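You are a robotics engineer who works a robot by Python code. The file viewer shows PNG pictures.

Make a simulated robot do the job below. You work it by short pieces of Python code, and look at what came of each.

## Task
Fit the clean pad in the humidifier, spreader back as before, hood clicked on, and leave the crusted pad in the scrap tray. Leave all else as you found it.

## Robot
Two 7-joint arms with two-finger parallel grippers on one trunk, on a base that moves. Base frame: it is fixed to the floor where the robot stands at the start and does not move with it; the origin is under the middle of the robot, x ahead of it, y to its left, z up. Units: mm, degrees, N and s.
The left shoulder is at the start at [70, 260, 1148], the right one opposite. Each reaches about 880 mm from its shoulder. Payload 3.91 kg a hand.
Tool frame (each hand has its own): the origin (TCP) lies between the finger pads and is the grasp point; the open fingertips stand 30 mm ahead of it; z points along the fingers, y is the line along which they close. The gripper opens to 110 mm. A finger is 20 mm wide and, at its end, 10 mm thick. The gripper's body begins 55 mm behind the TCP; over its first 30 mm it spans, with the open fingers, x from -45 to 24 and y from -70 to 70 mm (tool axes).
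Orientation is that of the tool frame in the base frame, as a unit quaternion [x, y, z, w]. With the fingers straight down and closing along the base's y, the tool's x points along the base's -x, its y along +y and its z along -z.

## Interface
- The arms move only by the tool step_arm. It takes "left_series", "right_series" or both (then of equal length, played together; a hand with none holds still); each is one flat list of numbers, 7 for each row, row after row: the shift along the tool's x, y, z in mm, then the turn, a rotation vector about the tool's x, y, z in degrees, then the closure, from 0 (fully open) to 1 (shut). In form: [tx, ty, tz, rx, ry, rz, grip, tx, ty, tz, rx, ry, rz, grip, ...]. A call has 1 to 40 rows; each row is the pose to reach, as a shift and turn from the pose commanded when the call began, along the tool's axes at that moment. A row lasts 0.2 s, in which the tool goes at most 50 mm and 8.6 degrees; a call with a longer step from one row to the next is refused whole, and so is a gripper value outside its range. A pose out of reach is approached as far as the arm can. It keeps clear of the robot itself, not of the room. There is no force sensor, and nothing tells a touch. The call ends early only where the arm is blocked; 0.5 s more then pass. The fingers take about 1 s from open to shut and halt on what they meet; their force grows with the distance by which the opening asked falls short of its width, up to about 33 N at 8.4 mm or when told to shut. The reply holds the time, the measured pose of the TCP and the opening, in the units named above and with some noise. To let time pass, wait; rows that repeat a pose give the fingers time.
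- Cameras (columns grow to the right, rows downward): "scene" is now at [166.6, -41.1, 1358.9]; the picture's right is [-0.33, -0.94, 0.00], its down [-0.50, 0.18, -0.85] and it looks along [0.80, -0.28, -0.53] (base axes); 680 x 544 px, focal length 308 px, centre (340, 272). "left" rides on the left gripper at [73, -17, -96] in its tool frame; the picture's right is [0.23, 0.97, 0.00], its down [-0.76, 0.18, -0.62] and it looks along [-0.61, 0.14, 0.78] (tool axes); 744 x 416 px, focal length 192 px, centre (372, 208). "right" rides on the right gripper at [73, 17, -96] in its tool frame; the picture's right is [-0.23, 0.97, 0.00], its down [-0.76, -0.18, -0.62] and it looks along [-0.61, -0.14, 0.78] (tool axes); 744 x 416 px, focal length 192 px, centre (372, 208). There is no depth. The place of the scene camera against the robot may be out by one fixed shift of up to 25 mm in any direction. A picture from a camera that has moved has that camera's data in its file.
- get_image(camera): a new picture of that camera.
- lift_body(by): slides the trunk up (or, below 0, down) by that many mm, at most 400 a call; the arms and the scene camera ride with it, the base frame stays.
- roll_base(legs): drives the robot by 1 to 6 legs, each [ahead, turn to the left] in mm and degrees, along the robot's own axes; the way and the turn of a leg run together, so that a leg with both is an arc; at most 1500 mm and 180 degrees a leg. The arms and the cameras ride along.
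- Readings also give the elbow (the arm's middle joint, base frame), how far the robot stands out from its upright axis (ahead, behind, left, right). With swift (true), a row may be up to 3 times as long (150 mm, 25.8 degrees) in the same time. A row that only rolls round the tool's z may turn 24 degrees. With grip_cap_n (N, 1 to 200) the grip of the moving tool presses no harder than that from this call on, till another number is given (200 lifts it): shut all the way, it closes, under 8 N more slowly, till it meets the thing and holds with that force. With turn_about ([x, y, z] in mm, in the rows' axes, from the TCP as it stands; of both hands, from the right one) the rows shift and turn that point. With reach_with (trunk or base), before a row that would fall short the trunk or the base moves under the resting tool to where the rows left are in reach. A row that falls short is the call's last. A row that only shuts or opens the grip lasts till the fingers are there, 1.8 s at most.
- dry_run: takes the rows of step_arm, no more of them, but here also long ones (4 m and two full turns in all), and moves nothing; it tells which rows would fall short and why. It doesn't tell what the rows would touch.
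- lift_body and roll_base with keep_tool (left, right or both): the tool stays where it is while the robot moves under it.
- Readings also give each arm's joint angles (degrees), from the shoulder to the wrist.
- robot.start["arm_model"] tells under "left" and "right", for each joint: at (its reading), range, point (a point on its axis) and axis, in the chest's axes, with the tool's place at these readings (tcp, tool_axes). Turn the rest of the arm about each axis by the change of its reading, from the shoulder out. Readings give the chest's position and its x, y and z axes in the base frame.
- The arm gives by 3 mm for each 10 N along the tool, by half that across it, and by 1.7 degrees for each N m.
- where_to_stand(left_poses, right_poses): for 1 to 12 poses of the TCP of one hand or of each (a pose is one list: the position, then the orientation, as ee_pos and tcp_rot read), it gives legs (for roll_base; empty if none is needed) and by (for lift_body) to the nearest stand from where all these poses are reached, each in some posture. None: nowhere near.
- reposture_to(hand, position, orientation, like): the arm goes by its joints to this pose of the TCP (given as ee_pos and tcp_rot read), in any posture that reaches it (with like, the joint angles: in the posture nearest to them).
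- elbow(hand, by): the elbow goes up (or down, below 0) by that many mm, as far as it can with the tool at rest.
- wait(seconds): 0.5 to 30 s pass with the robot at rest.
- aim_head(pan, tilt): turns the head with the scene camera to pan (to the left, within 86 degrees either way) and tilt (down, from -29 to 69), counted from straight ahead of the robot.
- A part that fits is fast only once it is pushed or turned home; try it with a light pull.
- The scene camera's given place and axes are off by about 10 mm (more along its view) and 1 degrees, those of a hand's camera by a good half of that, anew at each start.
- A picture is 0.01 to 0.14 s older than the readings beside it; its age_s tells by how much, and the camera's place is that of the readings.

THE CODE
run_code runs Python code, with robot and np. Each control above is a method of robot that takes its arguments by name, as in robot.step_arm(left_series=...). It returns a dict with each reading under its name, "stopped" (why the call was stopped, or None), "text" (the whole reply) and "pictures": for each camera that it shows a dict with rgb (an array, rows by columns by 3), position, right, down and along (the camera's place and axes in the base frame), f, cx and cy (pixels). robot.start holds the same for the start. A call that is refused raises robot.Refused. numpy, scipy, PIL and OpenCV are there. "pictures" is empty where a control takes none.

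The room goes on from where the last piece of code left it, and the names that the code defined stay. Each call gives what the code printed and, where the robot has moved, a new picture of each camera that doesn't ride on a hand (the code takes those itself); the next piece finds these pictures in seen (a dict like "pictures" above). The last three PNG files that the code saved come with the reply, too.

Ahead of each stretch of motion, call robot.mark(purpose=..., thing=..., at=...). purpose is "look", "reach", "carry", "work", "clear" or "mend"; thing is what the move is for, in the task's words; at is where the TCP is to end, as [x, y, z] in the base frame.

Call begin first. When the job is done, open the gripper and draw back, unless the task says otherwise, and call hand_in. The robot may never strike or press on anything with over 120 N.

Request:
begin()

```text
The code runs in /workdir/runs/start0.
clock: 0.0
left_ee_pos: [601.5, 155.5, 1190.2]
left_tcp_rot: [0.0, 1.0, 0.0, 0.0]
left_opening: 110.2
left_joint angles: [134.7, -3.5, -140.4, 53.6, -83.6, 65.0, 129.0]
left_elbow: [353.4, 217.0, 1393.7]
right_ee_pos: [549.6, -310.0, 1157.8]
right_tcp_rot: [-0.001, 1.0, 0.0, 0.0]
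right_opening: 110.0
right_joint angles: [138.8, 25.0, -130.0, 81.6, -83.6, 44.5, 133.4]
right_elbow: [318.9, -396.8, 1401.0]
trunk travel left (down, up): [-658.0, 282.0]
robot x, y, heading: [-0.9, -3.6, 0.2]
stands out: [655.0, 284.0, 324.0, 482.0]
chest position: [-0.1, -0.7, 1147.8]
chest axes: [[1.0, 0.0, -0.0002], [0.0, 1.0, 0.0001], [0.0002, -0.0001, 1.0]]
head pan, tilt: [-19.4, 32.3]
at 0 s; pictures: scene
```

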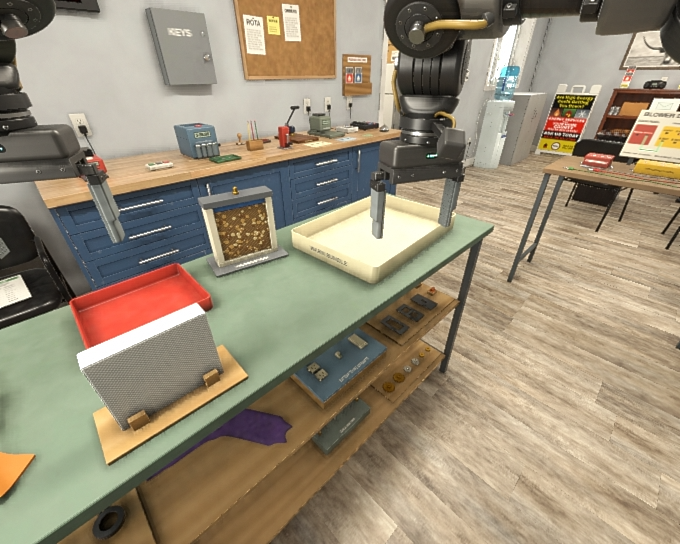

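```python
from PIL import Image
import json
print({k:v for k,v in robot.start.items() if k not in('pictures','text','arm_model')})
print(robot.start['arm_model'])
def snap(cam,name=None,scale=1):
    r=robot.get_image(camera=cam); p=r['pictures'][cam]
    im=Image.fromarray(p['rgb'])
    if scale!=1: im=im.resize((int(im.width*scale),int(im.height*scale)),Image.LANCZOS)
    im.save((name or cam)+'.png'); return p
ps=snap('scene',scale=2); pl=snap('left',scale=2); pr=snap('right',scale=2)
for p in (ps,pl,pr): print({k:v for k,v in p.items() if k!='rgb'})
```

```text
{'stopped': None, 'clock': 0.0, 'left_ee_pos': [601.5, 155.5, 1190.2], 'left_tcp_rot': [0.0, 1.0, 0.0, 0.0], 'left_opening': 110.2, 'left_joint angles': [134.7, -3.5, -140.4, 53.6, -83.6, 65.0, 129.0], 'left_elbow': [353.4, 217.0, 1393.7], 'right_ee_pos': [549.6, -310.0, 1157.8], 'right_tcp_rot': [-0.001, 1.0, 0.0, 0.0], 'right_opening': 110.0, 'right_joint angles': [138.8, 25.0, -130.0, 81.6, -83.6, 44.5, 133.4], 'right_elbow': [318.9, -396.8, 1401.0], 'trunk travel left (down, up)': [-658.0, 282.0], 'robot x, y, heading': [-0.9, -3.6, 0.2], 'stands out': [655.0, 284.0, 324.0, 482.0], 'chest position': [-0.1, -0.7, 1147.8], 'chest axes': [[1.0, 0.0, -0.0002], [0.0, 1.0, 0.0001], [0.0002, -0.0001, 1.0]], 'head pan, tilt': [-19.4, 32.3]}
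{'left': {'at': [134.65, -3.48, -140.43, 53.58, -83.65, 64.99, 129.0], 'range': [[-66.0, 170.0], [-23.0, 147.0], [-147.0, 147.0], [2.0, 144.0], [-84.0, 84.0], [-115.0, 115.0], [-172.0, 172.0]], 'point': [[69.8, 187.9, 0.1], [69.8, 260.3, 0.1], [150.4, 253.4, 79.7], [354.4, 217.6, 247.7], [556.5, 100.7, 265.1], [600.7, 155.3, 232.3], [600.7, 155.3, 177.3]], 'axis': [[0.0, -1.0, 0.0001], [-0.703, 0.0001, 0.7112], [-0.7099, 0.0606, -0.7017], [0.481, 0.7694, -0.4202], [-0.2659, -0.3287, -0.9062], [-0.7771, 0.6294, -0.0003], [-0.0003, 0.0002, 1.0]], 'slides': [False, False, False, False, False, False, False], 'tcp': [600.8, 155.3, 42.3], 'tool_axes': [[-1.0, 0.0002, -0.0003], [0.0002, 1.0, -0.0002], [0.0003, -0.0002, -1.0]]}, 'right': {'at': [138.75, 24.97, -129.97, 81.64, -83.65, 44.48, 133.38], 'range': [[-66.0, 170.0], [-23.0, 147.0], [-147.0, 147.0], [2.0, 144.0], [-84.0, 84.0], [-115.0, 115.0], [-172.0, 172.0]], 'point': [[69.8, -187.7, 0.1], [69.8, -260.0, 0.1], [137.6, -308.0, 77.5], [317.5, -398.2, 252.5], [512.7, -269.0, 255.9], [550.0, -308.5, 200.6], [550.0, -308.5, 145.6]], 'axis': [[0.0, -1.0, 0.0001], [0.752, -0.0001, -0.6592], [0.5975, -0.4221, 0.6818], [-0.3976, 0.5824, 0.7091], [0.4899, -0.5187, 0.7007], [0.7271, 0.6865, -0.0002], [-0.0001, -0.0001, -1.0]], 'slides': [False, False, False, False, False, False, False], 'tcp': [550.0, -308.6, 10.6], 'tool_axes': [[-1.0, 0.0003, 0.0001], [0.0003, 1.0, -0.0001], [-0.0001, -0.0001, -1.0]]}}
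{'position': array([ 166.6,  -41.1, 1358.9]), 'right': array([-0.3321, -0.9432,  0.    ]), 'down': array([-0.5042,  0.1775, -0.8451]), 'along': array([ 0.7972, -0.2807, -0.5345]), 'f': 307.8, 'cx': 340.0, 'cy': 272.0, 'age_s': 0.034}
{'position': array([ 529.7,  137.9, 1285.7]), 'right': array([-0.226 ,  0.9741,  0.0015]), 'down': array([0.7619, 0.1759, 0.6234]), 'along': array([ 0.607 ,  0.142 , -0.7819]), 'f': 191.5, 'cx': 372.0, 'cy': 208.0, 'age_s': 0.018}
{'position': array([ 477.8, -290.5, 1254.4]), 'right': array([2.271e-01, 9.739e-01, 1.000e-04]), 'down': array([ 0.7616, -0.1776,  0.6233]), 'along': array([ 0.6071, -0.1415, -0.782 ]), 'f': 191.5, 'cx': 372.0, 'cy': 208.0, 'age_s': 0.027}
at 0 s; pictures: scene.png, left.png, right.png
```

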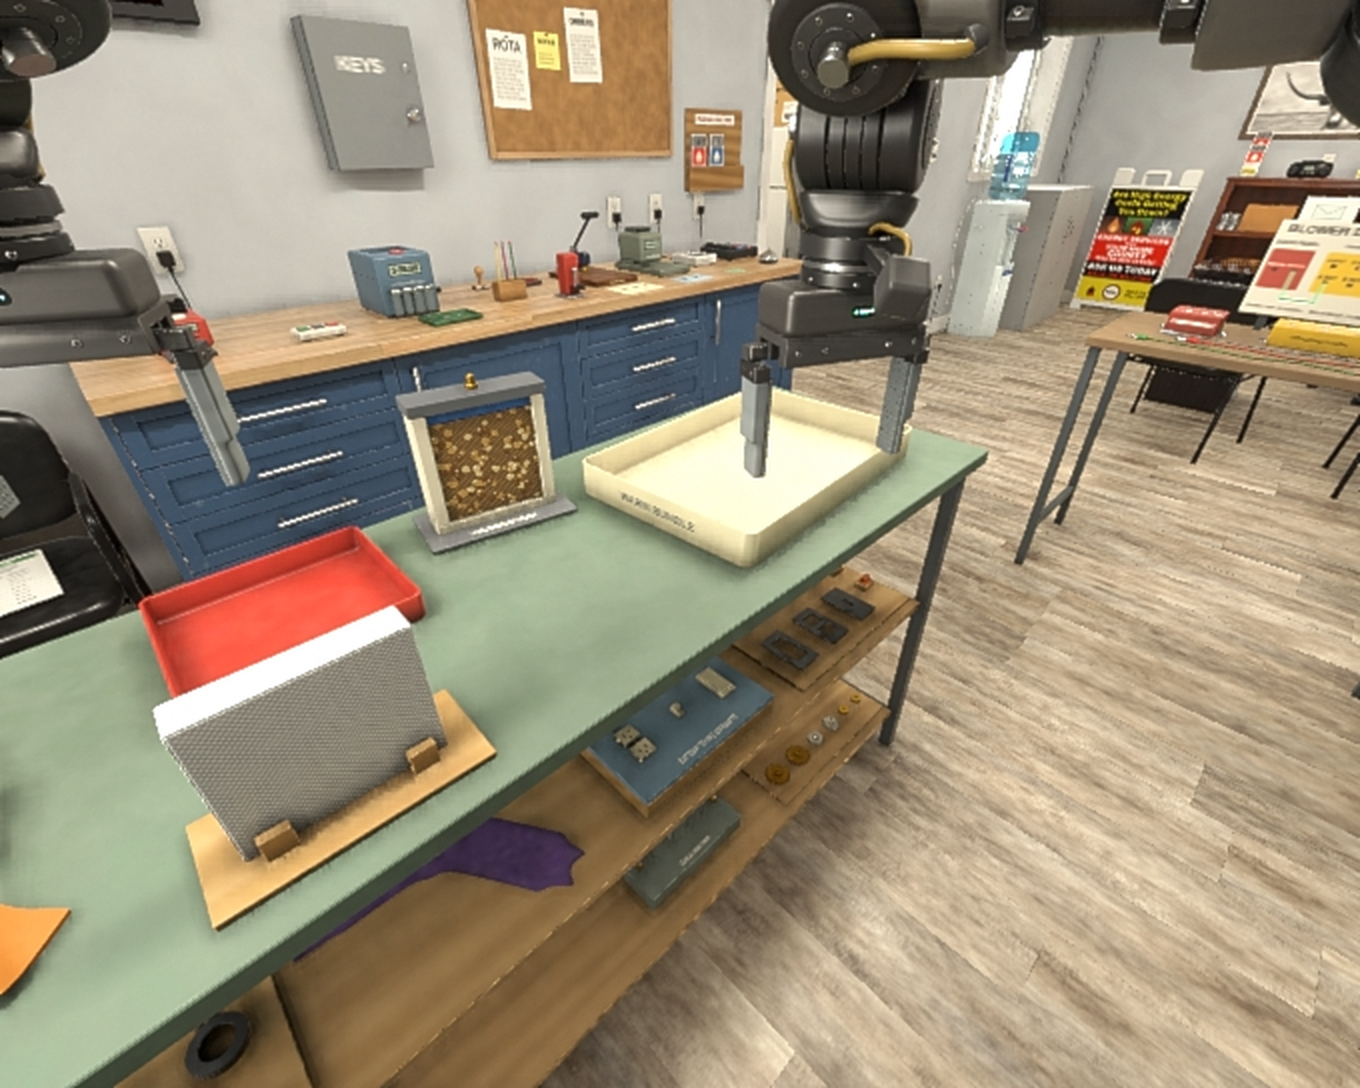

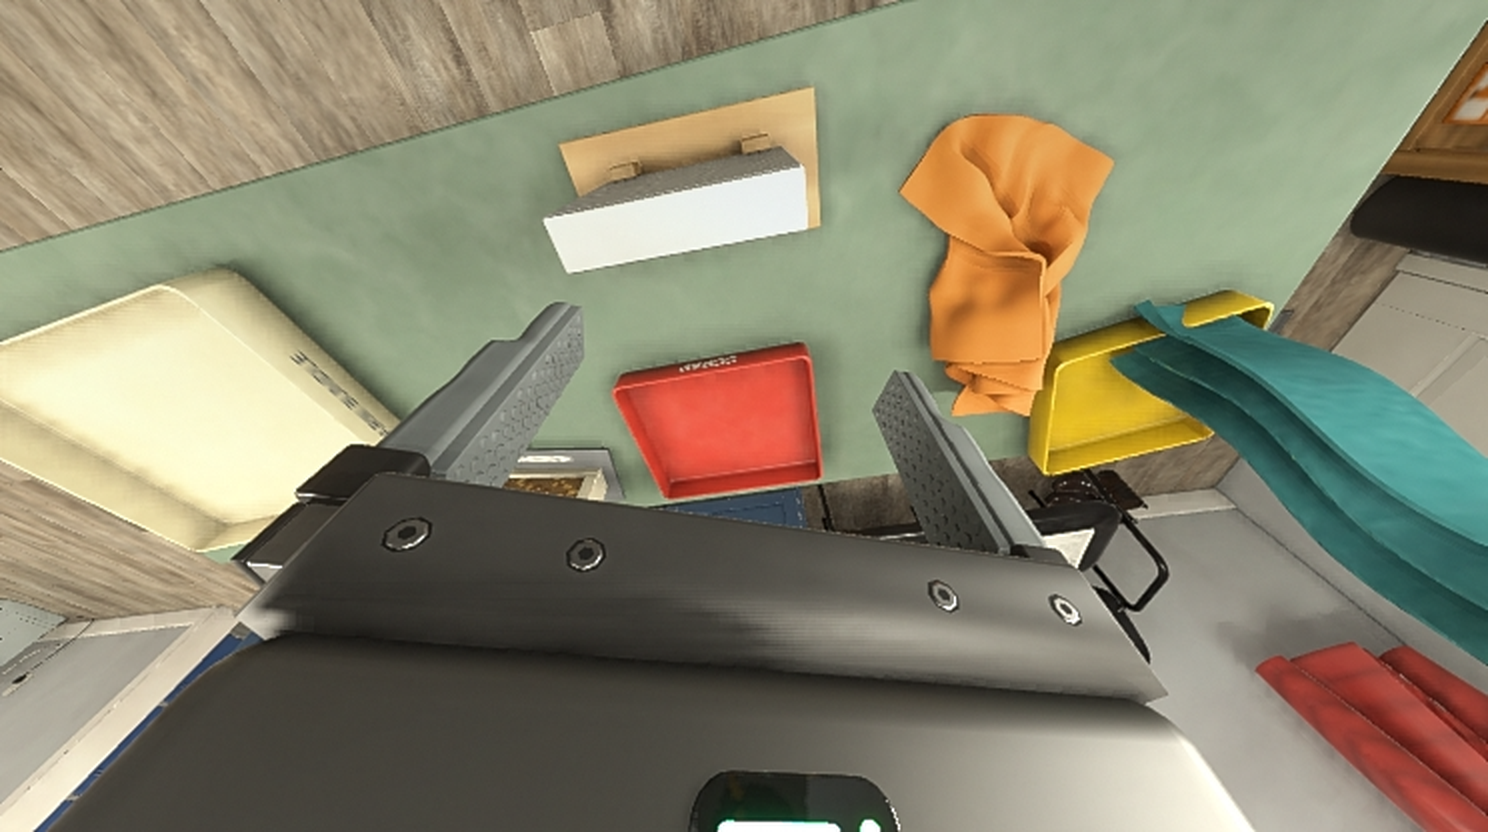

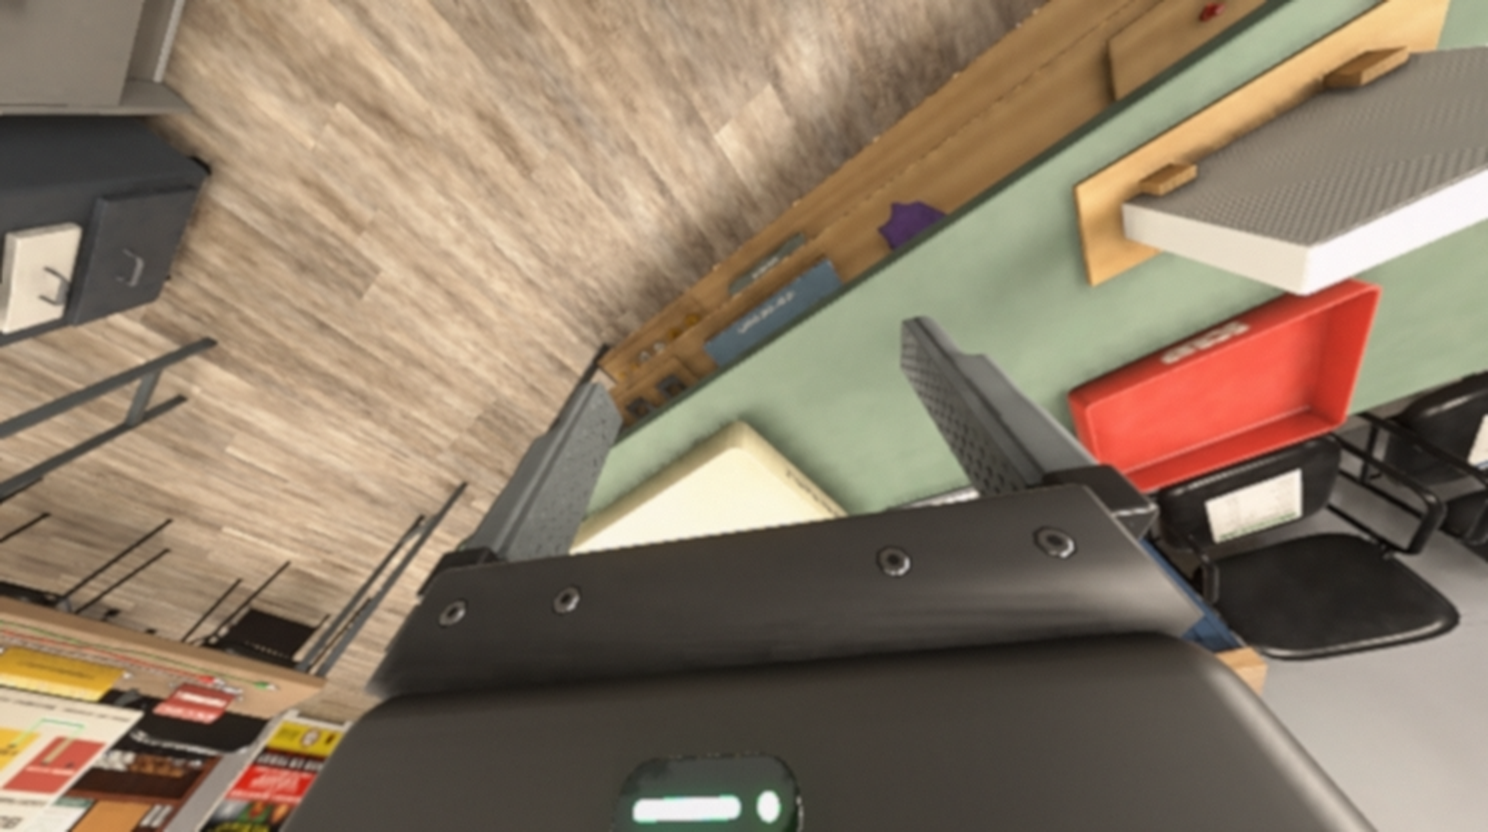

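```python
def crop(p,box,s,name):
    im=Image.fromarray(p['rgb']).crop(box); im=im.resize((im.width*s,im.height*s),Image.BICUBIC); im.save(name+'.png')
def avg(cam,n=6):
    ps=[robot.get_image(camera=cam)['pictures'][cam] for i in range(n)]
    p=dict(ps[0]); p['rgb']=np.mean([q['rgb'].astype(float) for q in ps],0).round().astype(np.uint8); return p
ps0=avg('scene'); pl0=avg('left'); pr0=avg('right')
crop(ps0,(180,170,310,290),9,'a')
crop(ps0,(60,250,260,480),5,'b')
crop(pl0,(240,30,440,270),5,'c')
```

```text
at 0 s; pictures: a.png, b.png, c.png
```

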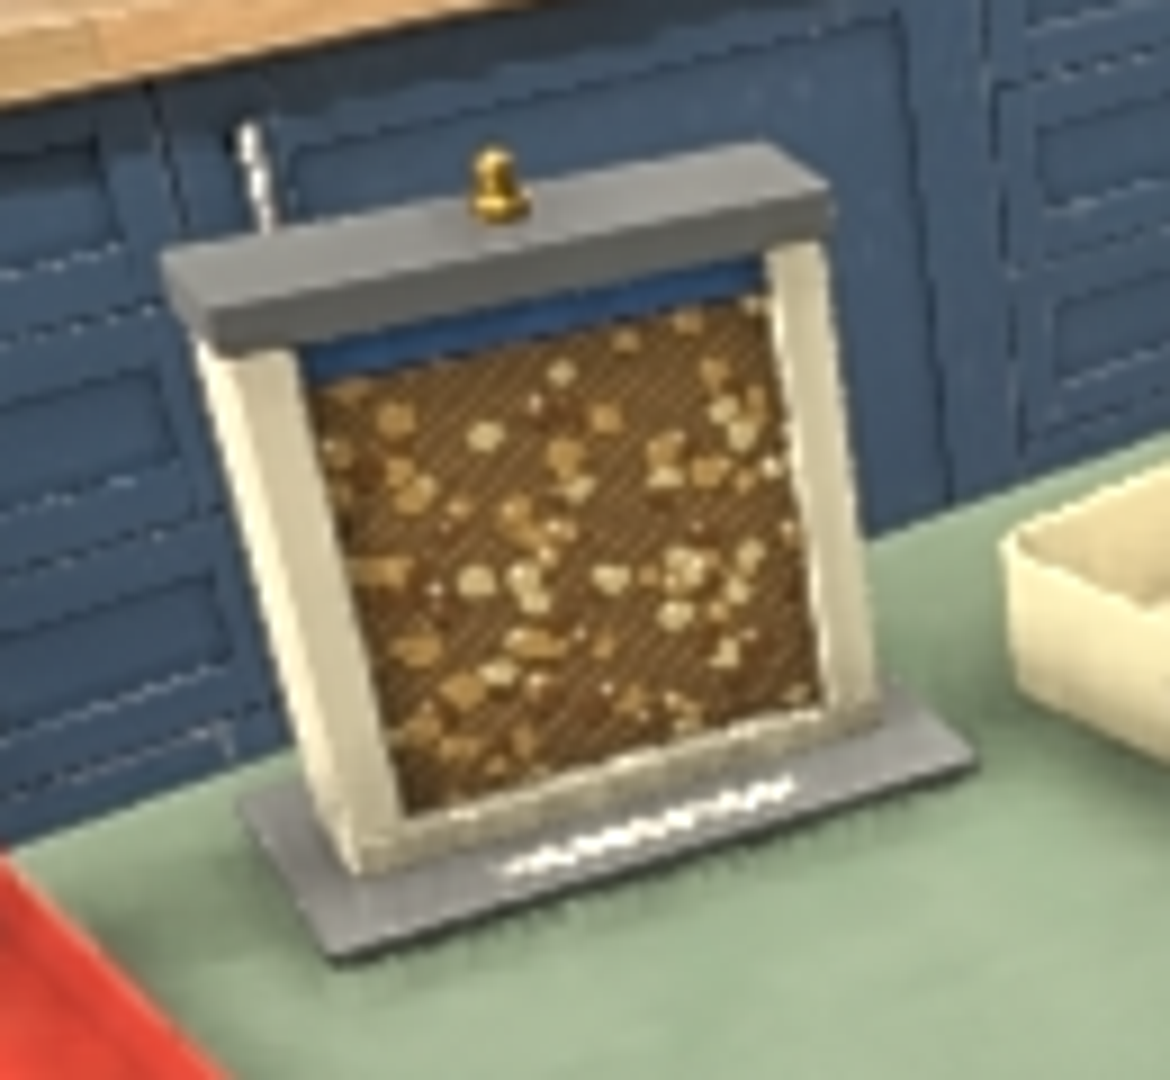

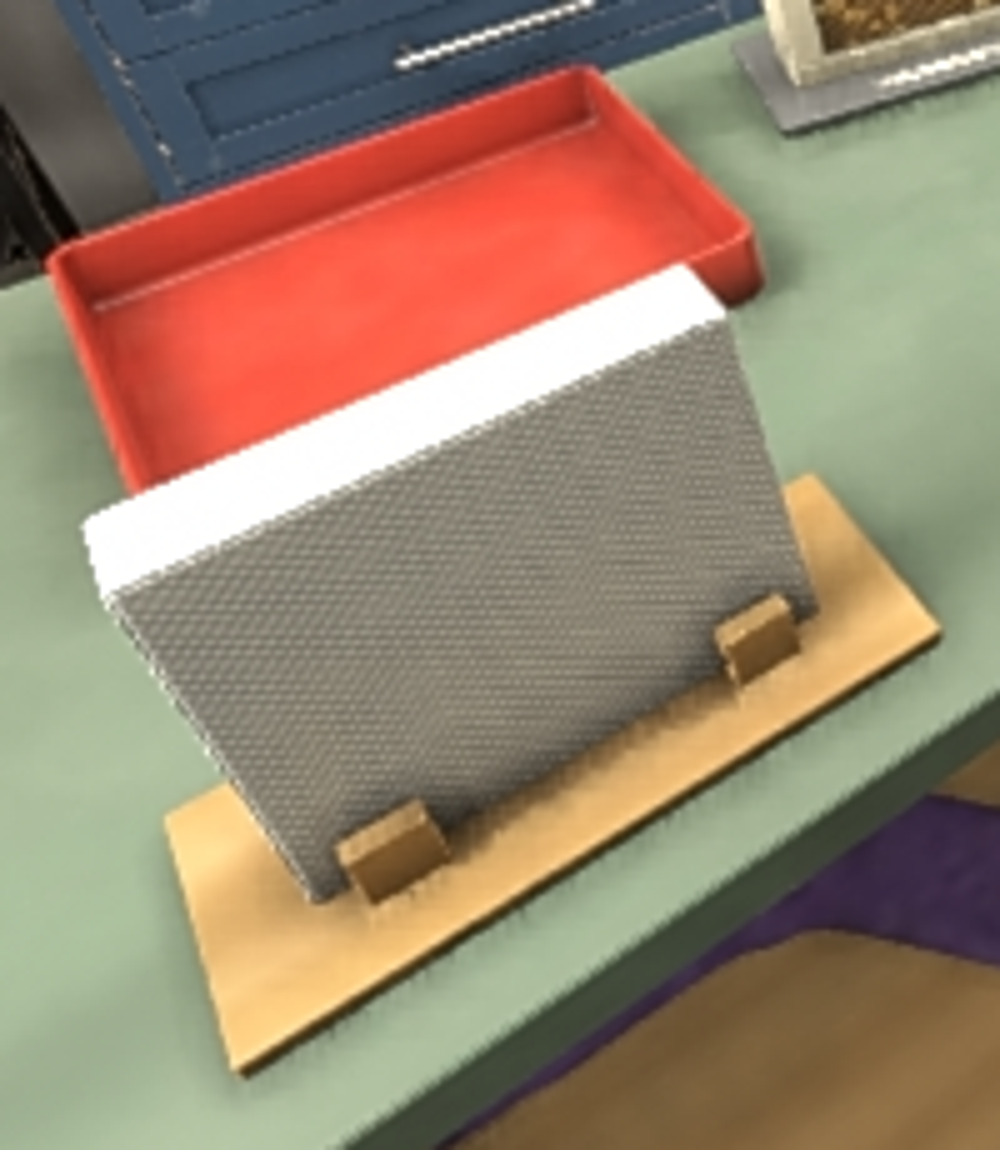

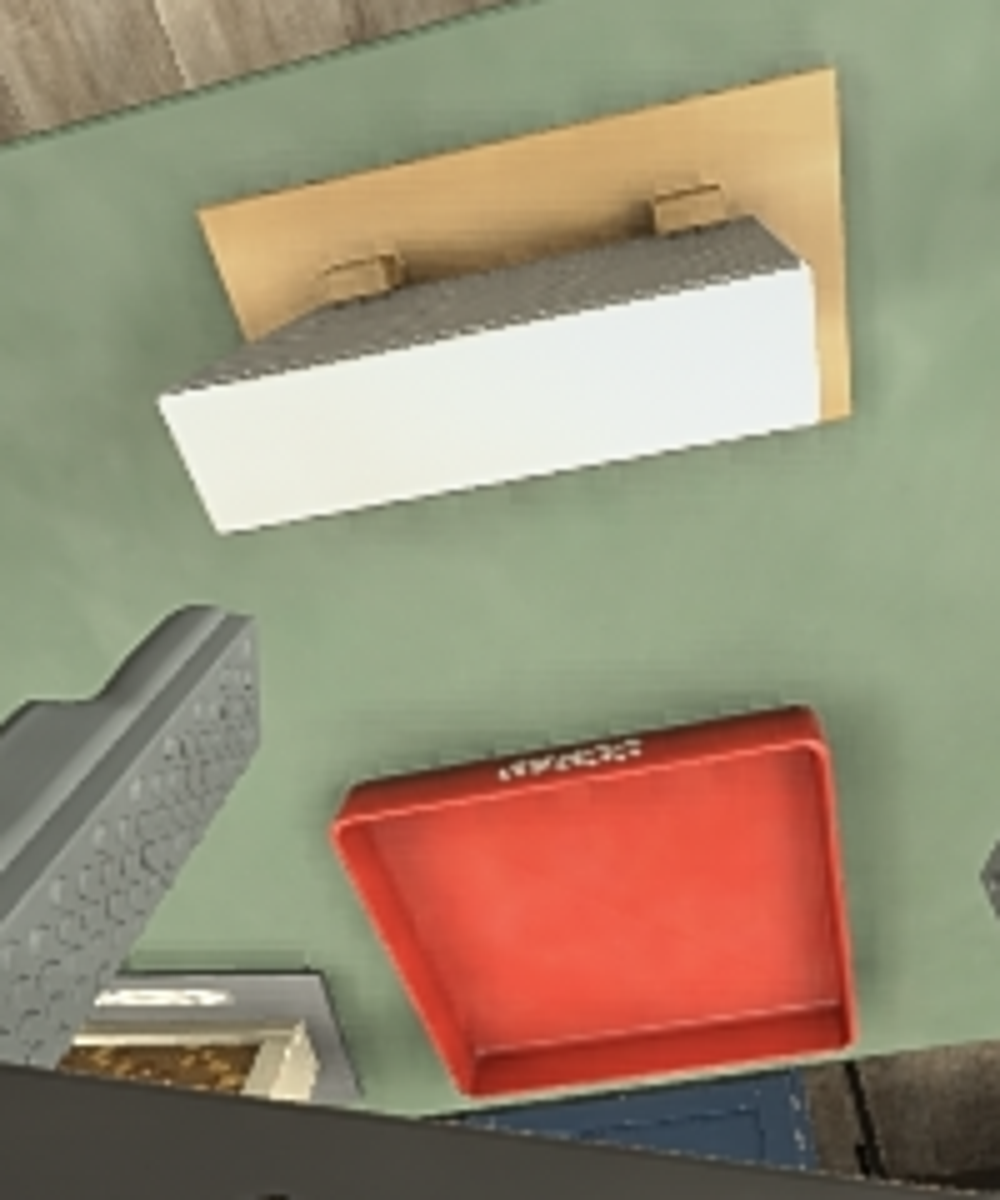

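```python
def ray(p,u,v):
    d=np.array(p['along'])+np.array(p['right'])*(u-p['cx'])/p['f']+np.array(p['down'])*(v-p['cy'])/p['f']
    return np.array(p['position'],float),d/np.linalg.norm(d)
def tri(*obs):
    A=np.zeros((3,3));b=np.zeros(3);R=[ray(*o) for o in obs]
    for o,d in R:
        M=np.eye(3)-np.outer(d,d);A+=M;b+=M@o
    x=np.linalg.solve(A,b)
    return x.round(1),[round(float(np.linalg.norm(np.cross(x-o,d))),1) for o,d in R]
def onz(p,u,v,z):
    o,d=ray(p,u,v);return (o+d*(z-o[2])/d[2]).round(1)
def proj(p,X):
    v=np.array(X,float)-p['position'];z=v@p['along'];return np.array([p['cx']+p['f']*(v@p['right'])/z,p['cy']+p['f']*(v@p['down'])/z])
print('stand NL',tri((ps0,107.4,463.6),(pl0,407,43.6)))
print('stand NR',tri((ps0,248,376),(pl0,279.4,72.4),(pr0,537.5,93.5)))
print('stand FL',tri((ps0,93,413.6),(pl0,410.2,112.8)))
print('stand FR',tri((ps0,222.4,345.2),(pr0,545,142)))
print('pad NL',tri((ps0,81.6,370),(pl0,401.6,83)))
print('pad NR',tri((ps0,205.4,313.2),(pl0,271.6,109.6),(pr0,654.5,124)))
print('pad NR',tri((pl0,271.6,109.6),(pr0,654.5,124)))
print('pad FL',tri((ps0,76.4,354.8),(pl0,404,114.4)))
print('pad FR',tri((ps0,196.6,302.8),(pl0,284,136.8),(pr0,651,147)))
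print('pad FR',tri((pl0,284,136.8),(pr0,651,147)))
print('tray FL',tri((ps0,69.6,302),(pl0,410.8,238.6)))
print('tray FR',tri((ps0,178,263.5),(pl0,333,249)))
print('tray NR',tri((ps0,210.4,294.6),(pl0,306.6,195.5),(pr0,534,199)))
print('tray NL',tri((pl0,405.4,178.6),(pr0,690,143)))
print('hum base NL',tri((ps0,180+330/9,170+950/9),(pl0,240+322/5,30+972/5)))
print('hum base FL',tri((ps0,180+237/9,170+800/9),(pl0,240+365/5,30+1100/5)))
```

```text
stand NL (array([499.4, 196.1, 881.9]), [7.1, 7.1])
stand NR (array([593.8, -13.4, 869.7]), [9.6, 4.9, 7.0])
stand FL (array([593. , 235.6, 888.6]), [7.8, 7.8])
stand FR (array([705.1,  37.3, 856.4]), [8.4, 8.4])
pad NL (array([ 542.2,  182.8, 1031.5]), [7.7, 7.7])
pad NR (array([ 615.5,   30.1, 1018.4]), [11.3, 6.0, 8.5])
pad NR (array([ 614.7,   23.6, 1012.5]), [2.2, 2.2])
pad FL (array([ 571.6,  195.6, 1035. ]), [8.0, 8.0])
pad FR (array([ 647.3,   44. , 1019.4]), [12.4, 6.3, 9.0])
pad FR (array([ 646.9,   37.5, 1012.7]), [2.0, 2.0])
tray FL (array([863.2, 327.4, 948.3]), [8.9, 8.9])
tray FR (array([952. , 127.6, 950.9]), [1.0, 1.0])
tray NR (array([839.7,  43.1, 890.2]), [23.5, 5.0, 19.1])
tray NL (array([735.9, 265.1, 893.7]), [4.4, 4.4])
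hum base NL (array([913.2,  41.1, 916.9]), [2.8, 2.8])
hum base FL (array([1014.6,   67.6,  917.4]), [2.8, 2.8])
at 0 s; pictures: none, as the robot has not moved
```

```python
from PIL import ImageDraw
from scipy.spatial.transform import Rotation as Rot
def gcrop(p,box,s,name=None,pts=None,lines=None,step=10,grid=True):
    im=Image.fromarray(p['rgb']).crop(box); im=im.resize((im.width*s,im.height*s),Image.BICUBIC); d=ImageDraw.Draw(im)
    if grid:
        for u in range((box[0]+step-1)//step*step,box[2],step):
            x=(u-box[0])*s; d.line([x,0,x,8],fill=(255,255,0)); d.text((x+2,8),str(u),fill=(255,0,255))
        for v in range((box[1]+step-1)//step*step,box[3],step):
            y=(v-box[1])*s; d.line([0,y,8,y],fill=(255,255,0)); d.text((10,y-4),str(v),fill=(255,0,255))
    f=lambda X:tuple((proj(p,X)-box[:2])*s)
    for X in (pts if pts is not None else []):
        x,y=f(X); d.ellipse([x-2,y-2,x+2,y+2],fill=(255,0,0))
    for a,b in (lines or []):
        d.line([f(a),f(b)],fill=(255,0,0))
    if name: im.save(name+'.png')
    return im
def tips(pos,q,op):
    R=Rot.from_quat(q).as_matrix()
    return [np.array(pos)+R@[x,s*(op/2+y),30] for x in(-10,10) for s in(-1,1) for y in (0,10)]
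S=robot.start
T=tips(S['left_ee_pos'],S['left_tcp_rot'],110)+tips(S['right_ee_pos'],S['right_tcp_rot'],110)
gcrop(ps0,(350,160,480,250),9,'a',pts=T)
gcrop(ps0,(70,160,150,255),10,'b',pts=T)
gcrop(pl0,(220,130,520,280),4,'c',pts=T)
```

```text
at 0 s; pictures: a.png, b.png, c.png
```

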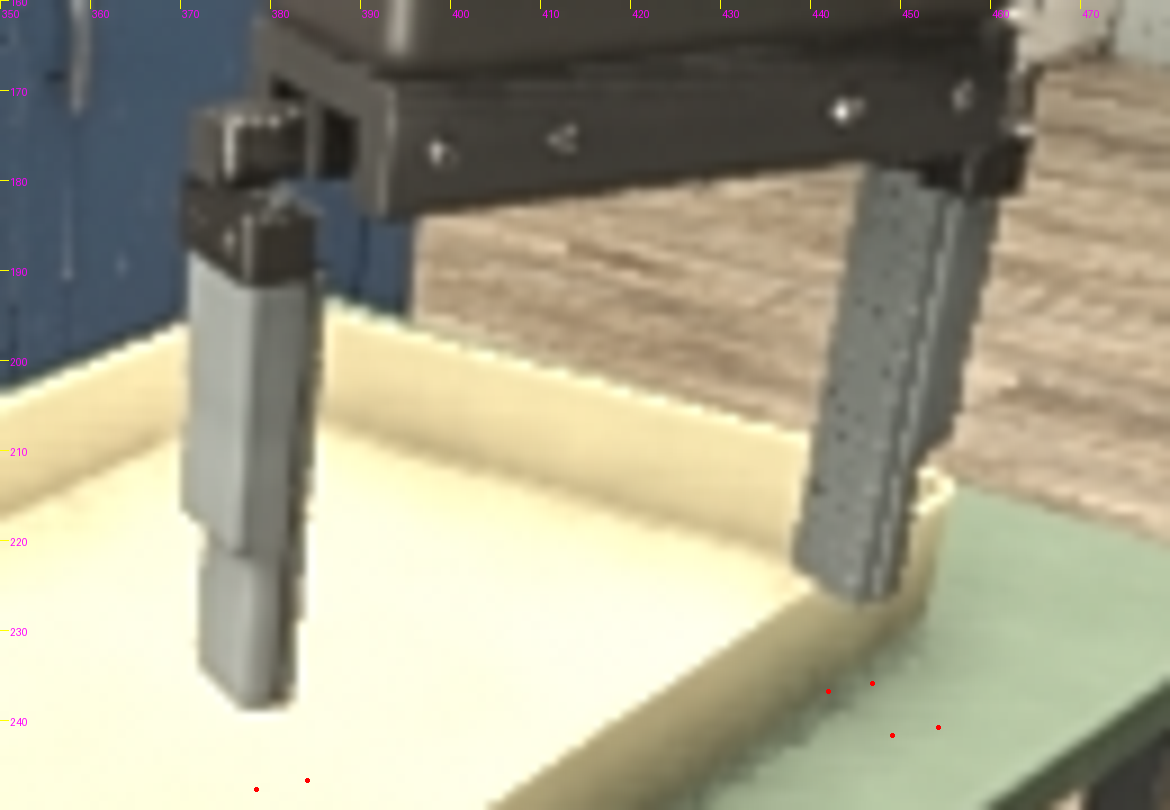

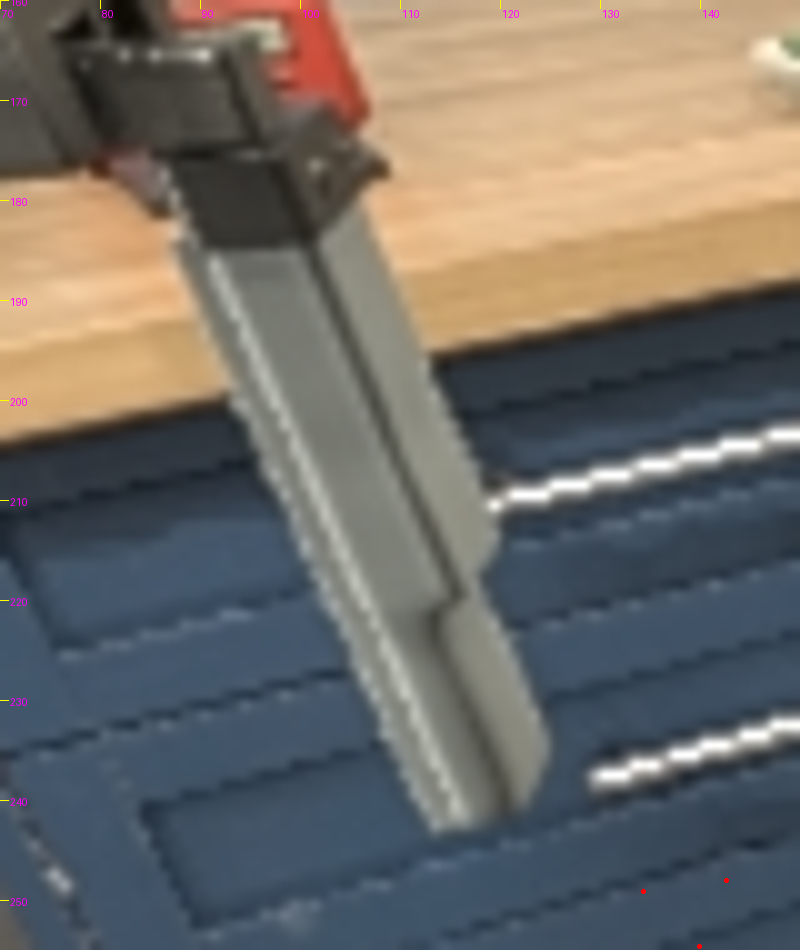

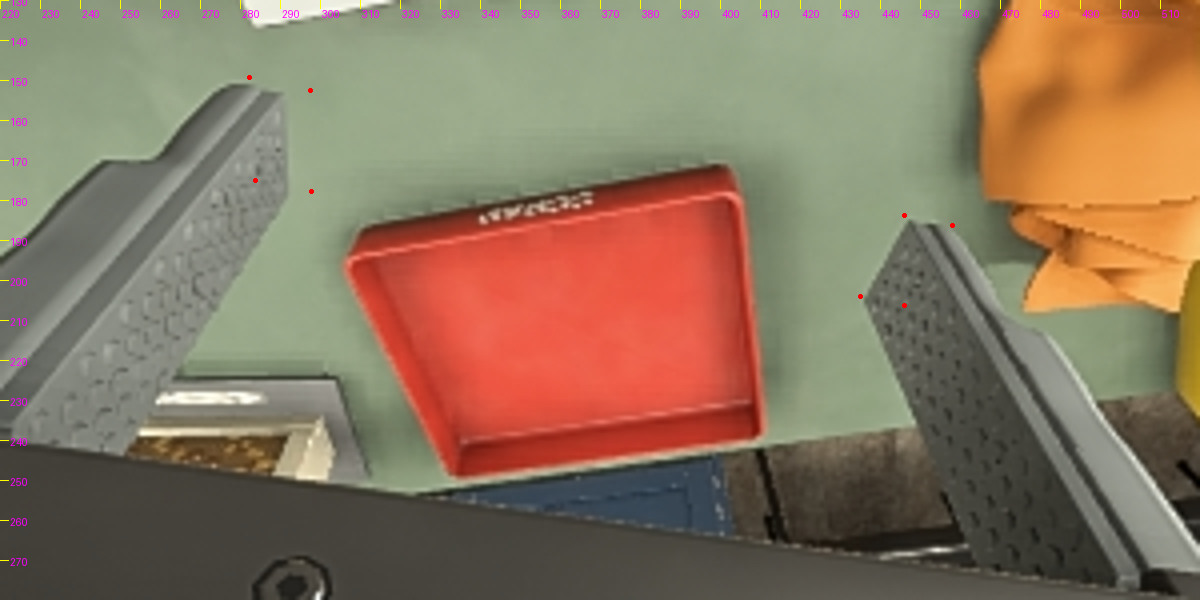

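```python
gcrop(pr0,(270,130,530,280),5,'a',pts=T)
gcrop(pr0,(510,0,744,260),5,'b')
gcrop(ps0,(280,180,500,300),6,'c')
```

```text
at 0 s; pictures: a.png, b.png, c.png
```

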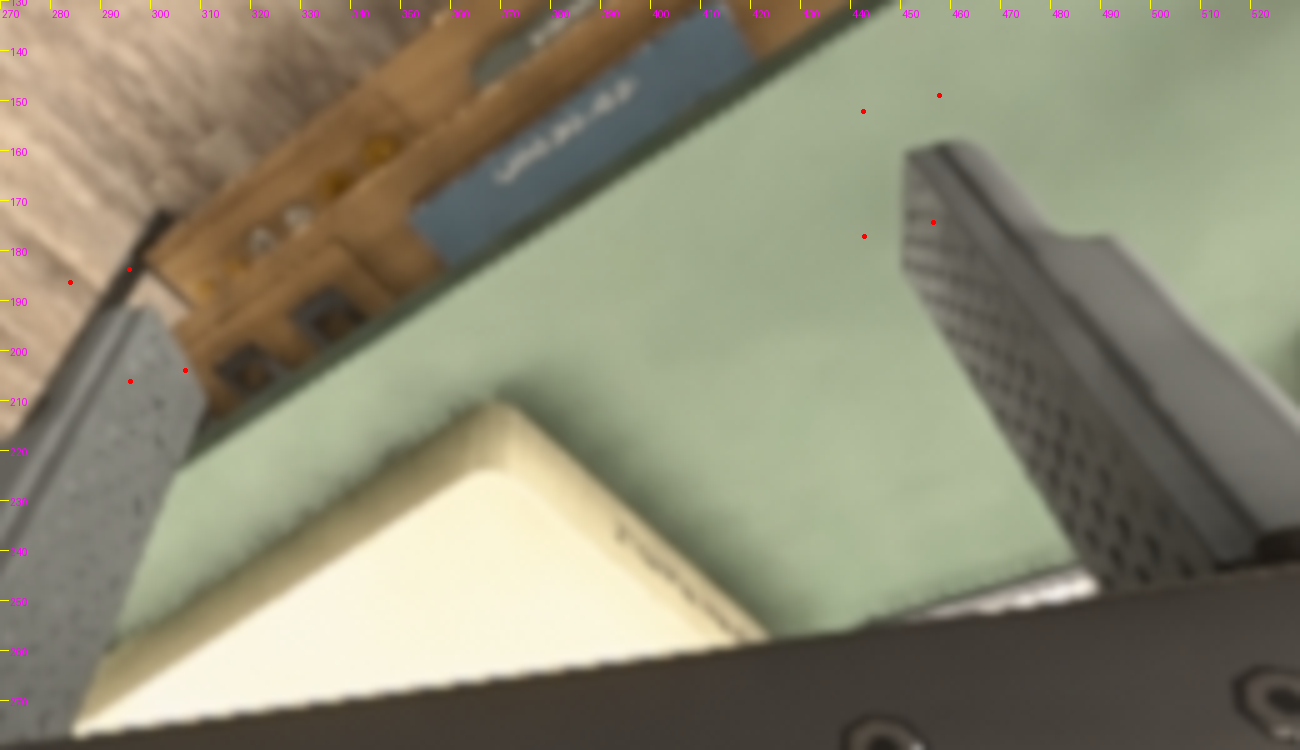

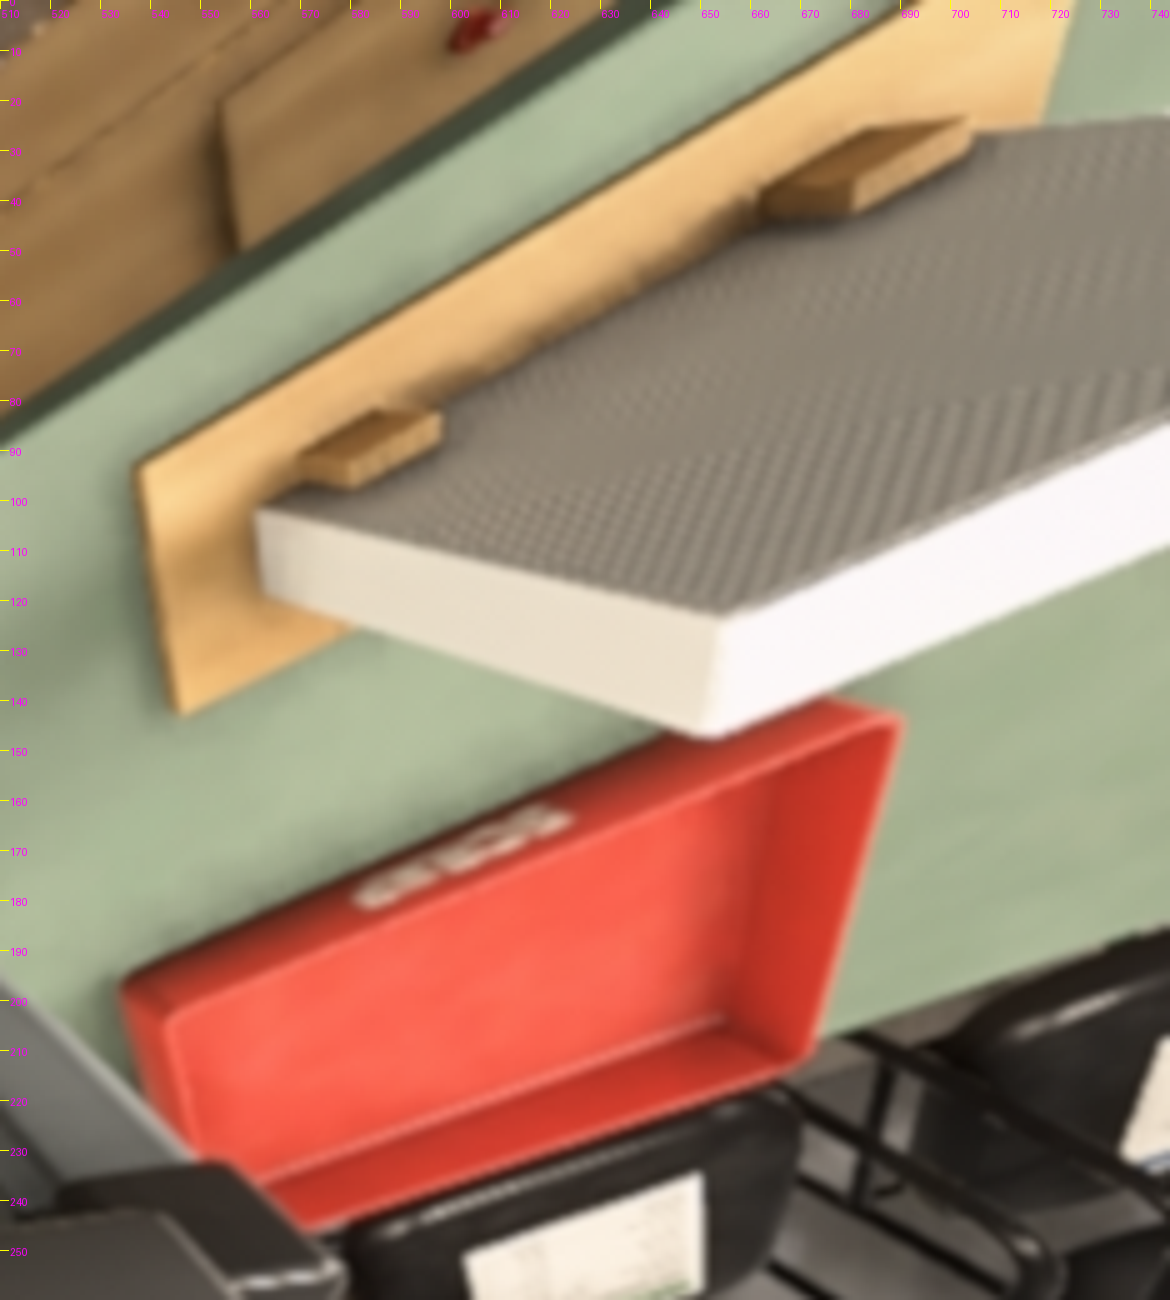

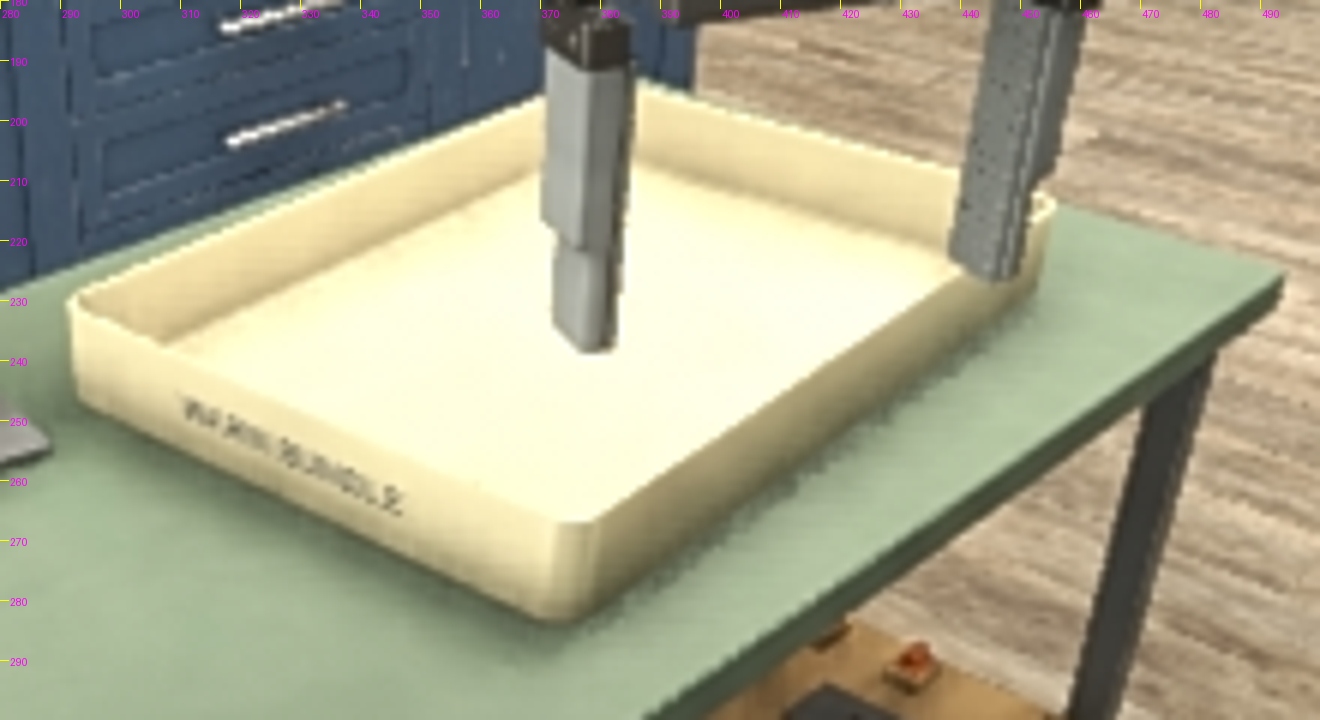

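```python
from scipy.optimize import least_squares
for p,c in((ps0,'scene'),(pl0,'left'),(pr0,'right')): p['cam']=c
CAL={c:np.zeros(9) for c in('scene','left','right')}
def cor(p,cal=None):
    k=(cal or CAL)[p['cam']]
    M=np.array([p['right'],p['down'],p['along']],float).T
    U,_,Vt=np.linalg.svd(M);M=U@Vt
    pos=np.array(p['position'])+M@k[:3]
    if p['cam']=='scene':
        pos=pos+Rot.from_euler('z',p.get('heading',0),degrees=True).apply(k[6:9])
    M2=M@Rot.from_rotvec(k[3:6],degrees=True).as_matrix()
    q=dict(p);q.update(position=pos,right=M2[:,0],down=M2[:,1],along=M2[:,2]);return q
OBS={
'sNL':[(ps0,107.4,463.6),(pl0,407,43.6)],
'sNR':[(ps0,248,376),(pl0,279.4,72.4),(pr0,537.3,93.2)],
'sFL':[(ps0,93,413.6),(pl0,410.2,112.8)],
'sFR':[(ps0,222.4,345.2),(pr0,546,143.3)],
'pNL':[(ps0,81.6,370),(pl0,401.6,83)],
'pNR':[(ps0,205.4,313.2),(pl0,271.6,109.6),(pr0,654.5,123.5)],
'pFL':[(ps0,76.4,354.8),(pl0,404,114.4)],
'pFR':[(ps0,196.6,302.8),(pl0,284,136.8),(pr0,651,148)],
'pbNR':[(ps0,223.8,372),(pr0,561,101.6)],
'pbNL':[(ps0,122.6,430.6),(pl0,390.6,73)],
'tFL':[(ps0,69.8,302),(pl0,410.5,238.8),(pr0,671,212.5)],
'tFR':[(ps0,178,263.5),(pl0,333,249)],
'tNR':[(ps0,210.4,294.6),(pl0,306.9,195.7),(pr0,543.5,203.5)],
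'tNL':[(pl0,405.2,178.8),(pr0,690,143.5)],
'hbNL':[(ps0,180+330/9,170+950/9),(pl0,240+322/5,30+972/5)],
'hbFL':[(ps0,180+237/9,170+800/9),(pl0,240+365/5,30+1100/5)],
'cNL':[(ps0,375.5,266.6),(pl0,80,143),(pr0,367.5,223.7)],
}
def pose(r,h): return np.array(r[h+'_ee_pos']),Rot.from_quat(r[h+'_tcp_rot']).as_matrix()
PL,PR=pose(S,'left'),pose(S,'right')
# finger obs: pic,pose,sx,sy,outer,opening,u,v
FO=[(ps0,PR,-1,-1,0,110,438,222.8),(ps0,PR,1,-1,0,110,445,227),(ps0,PR,1,-1,1,110,450,226),(ps0,PR,-1,1,1,110,372,234),(ps0,PR,1,1,0,110,382.5,238),
(ps0,PL,1,-1,0,110,113.3,243),(ps0,PL,1,-1,1,110,121.5,242),(ps0,PL,-1,-1,1,110,125,235.5),
(pl0,PL,1,-1,0,110,290.5,153.5),(pl0,PL,-1,-1,0,110,291.7,178.5),(pl0,PL,1,1,0,110,447.5,185.5),(pl0,PL,-1,1,0,110,436,205),
(pr0,PR,1,1,0,110,451,160.5),(pr0,PR,-1,1,0,110,450.4,183),(pr0,PR,1,-1,0,110,300,191),(pr0,PR,-1,-1,0,110,311,210.5)]
SAMEZ=[(['sNL','sNR','sFL','sFR'],0.5),(['pNL','pNR','pFL','pFR'],0.7),(['tFL','tFR','tNR','tNL'],1),(['hbNL','hbFL'],0.5),(['pbNR','pbNL','sNL'],1),(['hbNL','sNL'],3)]
def BA(verbose=True):
    global CAL,PT
    names=list(OBS)
    x0=np.concatenate([CAL['scene'],CAL['left'][:6],CAL['right'][:6],np.zeros(4)]+[tri(*[(cor(p),u,v) for p,u,v in OBS[n]])[0] for n in names])
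    def un(x):
        cal={'scene':x[:9],'left':np.r_[x[9:15],0,0,0],'right':np.r_[x[15:21],0,0,0]}
        return cal,x[21:25],{n:x[25+3*i:28+3*i] for i,n in enumerate(names)}
    def res(x,show=False):
        cal,g,P=un(x);r=[];cache={}
        def C(p):
            if id(p) not in cache: cache[id(p)]=cor(p,cal)
            return cache[id(p)]
        for n in names:
            e=[(proj(C(p),P[n])-[u,v]) for p,u,v in OBS[n]]
            if show: print(n,P[n].round(1),np.round(e,1).tolist())
            r+=list(np.ravel(e)/0.6)
        for p,(o,R),sx,sy,ou,op,u,v in FO:
            X=o+R@[sx*(10+g[0]),sy*(op/2+g[1]+ou*(10+g[3])),30+g[2]]
            e=proj(C(p),X)-[u,v]; r+=list(e/0.9)
            if show: print('f',e.round(1),end=' ')
        for ns,s in SAMEZ:
            z=np.array([P[n][2] for n in ns]); r+=list((z-z.mean())/s)
        r+=list(x[:9]/[6,6,10,.7,.7,.7,13,13,13])+list(x[9:15]/[3,3,5,.5,.5,.5])+list(x[15:21]/[3,3,5,.5,.5,.5])+list(g/[1.5,.7,1.5,2])
        return np.array(r)
    s=least_squares(res,x0,loss='soft_l1')
    CAL,g,PT=un(s.x)
    if verbose: res(s.x,True)
    print();print({k:v.round(2) for k,v in CAL.items()},g.round(2),s.cost)
BA()
```

```text
sNL [503.4 197.9 854.1] [[-0.3, -0.0], [-0.4, -0.1]]
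sNR [592.1 -15.8 853.7] [[0.1, -0.0], [-0.3, -0.2], [0.6, 0.4]]
sFL [604.5 240.8 853.9] [[0.0, 0.0], [0.0, 0.0]]
sFR [693.6  27.  853.9] [[-0.1, -0.5], [-0.1, -0.3]]
pNL [ 549.   183.2 1005.2] [[-0.1, -0.2], [-0.1, -0.1]]
pNR [ 614.    26.2 1005.1] [[-0.0, 0.2], [-0.1, -0.2], [0.2, 0.4]]
pFL [ 581.9  197.8 1005.5] [[0.3, 0.1], [0.3, 0.1]]
pFR [ 647.4   40.2 1005.7] [[0.1, 0.3], [0.0, 0.3], [-0.1, -0.3]]
pbNR [615.   27.1 856.2] [[-0.1, 0.3], [-0.1, 0.1]]
pbNL [549.1 183.8 856.9] [[1.1, 0.5], [0.7, 0.4]]
tFL [934.1 357.5 885.4] [[0.2, -1.0], [0.8, -0.0], [-0.1, -0.6]]
tFR [1031.9  127.7  885.4] [[-0.1, -0.1], [-0.1, -0.1]]
tNR [837.1  43.4 885.6] [[-0.4, 1.5], [-0.4, -0.1], [-0.1, 0.6]]
tNL [738.7 270.7 885.4] [[-0.1, 0.3], [0.0, -0.2]]
hbNL [974.4  30.6 854.4] [[0.1, 0.7], [-0.0, 0.5]]
hbFL [1090.4   59.3  854.3] [[-0.3, -0.2], [-0.3, -0.2]]
cNL [ 783.3 -376.4  910.3] [[1.2, -0.4], [0.2, -0.2], [0.4, 0.1]]
f [-0.2 -0.2] f [-0.2  0.1] f [-0.3  0.3] f [-0.4  0. ] f [0.1 0.3] f [-0.1 -0.4] f [ 0.2 -0.6] f [-0.2 -0.3] f [0.2 0.3] f [0.  0.2] f [-0.3 -0.6] f [ 0.2 -0.3] f [-0.2 -0.5] f [-0.1  0.5] f [0. 0.] f [-0.5 -0.6] 
{'scene': array([  1.33,   1.56,   4.68,  -0.7 ,   0.43,   0.64,   0.1 ,  -7.53,
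       -15.03]), 'left': array([ 1.12, -1.31,  3.48, -0.28,  0.14,  0.61,  0.  ,  0.  ,  0.  ]), 'right': array([-4.1 , -4.14, -0.07,  0.13, -0.03, -0.16,  0.  ,  0.  ,  0.  ])} [-0.45  0.97 -1.11 -0.67] 21.72812396532913
at 0 s; pictures: none, as the robot has not moved
```

```python
cs=cor(ps0)
f=lambda x,y:(180+x/9,170+y/9)
for n,(x,y) in dict(bNL=(330,950),bFL=(237,800),bNR=(980,750),postNL=(358,873),postNR=(882,722),postFL=(315,815)).items(): print(n,onz(cs,*f(x,y),855))
for z in (1030,1040,1050,1060):
    print(z,[onz(cs,*f(x,y),z)[:2] for x,y in [(212,312),(160,255),(765,140),(833,185),(500,208)]])
print('edge',[onz(cs,u,v,849) for u,v in [(494,225.5),(387,299),(130,511)]], onz(cor(pl0),0,124,849),onz(cor(pl0),440,0,849))
print('far edge',onz(cs,280,228,849),onz(cs,0,328,849))
print('cream',[onz(cs,u,v,910) for u,v in [(292,230),(375.5,266.6),(456,213),(386,193)]])
```

```text
bNL [977.2  30.7 855. ]
bFL [1087.4   58.3  855. ]
bNR [1031.3 -189.8  855. ]
postNL [1022.5   20.7  855. ]
postNR [1064. -161.  855.]
postFL [1067.2   33.2  855. ]
1030 [array([1077.9,   25.8]), array([1139.4,   42.1]), array([1191.1, -162.1]), array([1131.4, -176.6]), array([1147.9,  -66. ])]
1040 [array([1048.6,   23.3]), array([1108.1,   39.1]), array([1158.2, -158.5]), array([1100.3, -172.5]), array([1116.3,  -65.5])]
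1050 [array([1019.3,   20.8]), array([1076.8,   36.1]), array([1125.2, -155. ]), array([1069.3, -168.5]), array([1084.7,  -65. ])]
1060 [array([990. ,  18.4]), array([1045.5,   33.1]), array([1092.3, -151.4]), array([1038.3, -164.4]), array([1053.2,  -64.5])]
edge [array([ 978.4, -966. ,  849. ]), array([ 717.3, -377.7,  849. ]), array([427.4, 156.6, 849. ])] [ 814. -596.  849.] [442.9 232.3 849. ]
far edge [1244.4 -201.3  849. ] [932.7 507.6 849. ]
cream [array([1081.7, -216.3,  910. ]), array([ 783.1, -372.7,  910. ]), array([1011.9, -803.9,  910. ]), array([1298.8, -669.1,  910. ])]
at 0 s; pictures: none, as the robot has not moved
```

```python
def Rdown(yaw,lean=0):
    # fingers down; tool x points to base angle yaw; lean about tool y
    c,s=np.cos(np.radians(yaw)),np.sin(np.radians(yaw))
    x=np.array([c,s,0]);z=np.array([0,0,-1.]);y=np.cross(z,x)
    return np.array([x,y,z]).T@Rot.from_euler('y',lean,degrees=True).as_matrix()
def P7(pos,R): return [float(v) for v in list(pos)+list(Rot.from_matrix(R).as_quat())]
for yaw in (13.5+90,13.5-90):
    ps=[P7([1055,-66,z],Rdown(yaw)) for z in (1020,1100,1220)]
    print(yaw,'R',robot.where_to_stand(right_poses=ps)['text'])
    print(yaw,'L',robot.where_to_stand(left_poses=ps)['text'])
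for y1 in (103.5,-76.5):
  for y2 in (103.5,-76.5):
    print(y1,y2,robot.where_to_stand(left_poses=[P7([1055,-66,z],Rdown(y1)) for z in (1020,1200)],right_poses=[P7([1055,-66,z],Rdown(y2)) for z in (1020,1200)])['text'])
```

```text
103.5 R legs: [[0.0, -26.6], [335.4, 0.0], [0.0, 86.6]]
by: 100.0
103.5 L legs: [[0.0, -38.7], [480.2, 0.0], [0.0, 8.7]]
by: 0.0
-76.5 R legs: [[0.0, -26.6], [335.4, 0.0], [0.0, 86.6]]
by: 100.0
-76.5 L legs: [[0.0, -38.7], [480.2, 0.0], [0.0, 8.7]]
by: 0.0
103.5 103.5 legs: None
by: None
103.5 -76.5 legs: None
by: None
-76.5 103.5 legs: None
by: None
-76.5 -76.5 legs: None
by: None
at 0 s; pictures: scene
```

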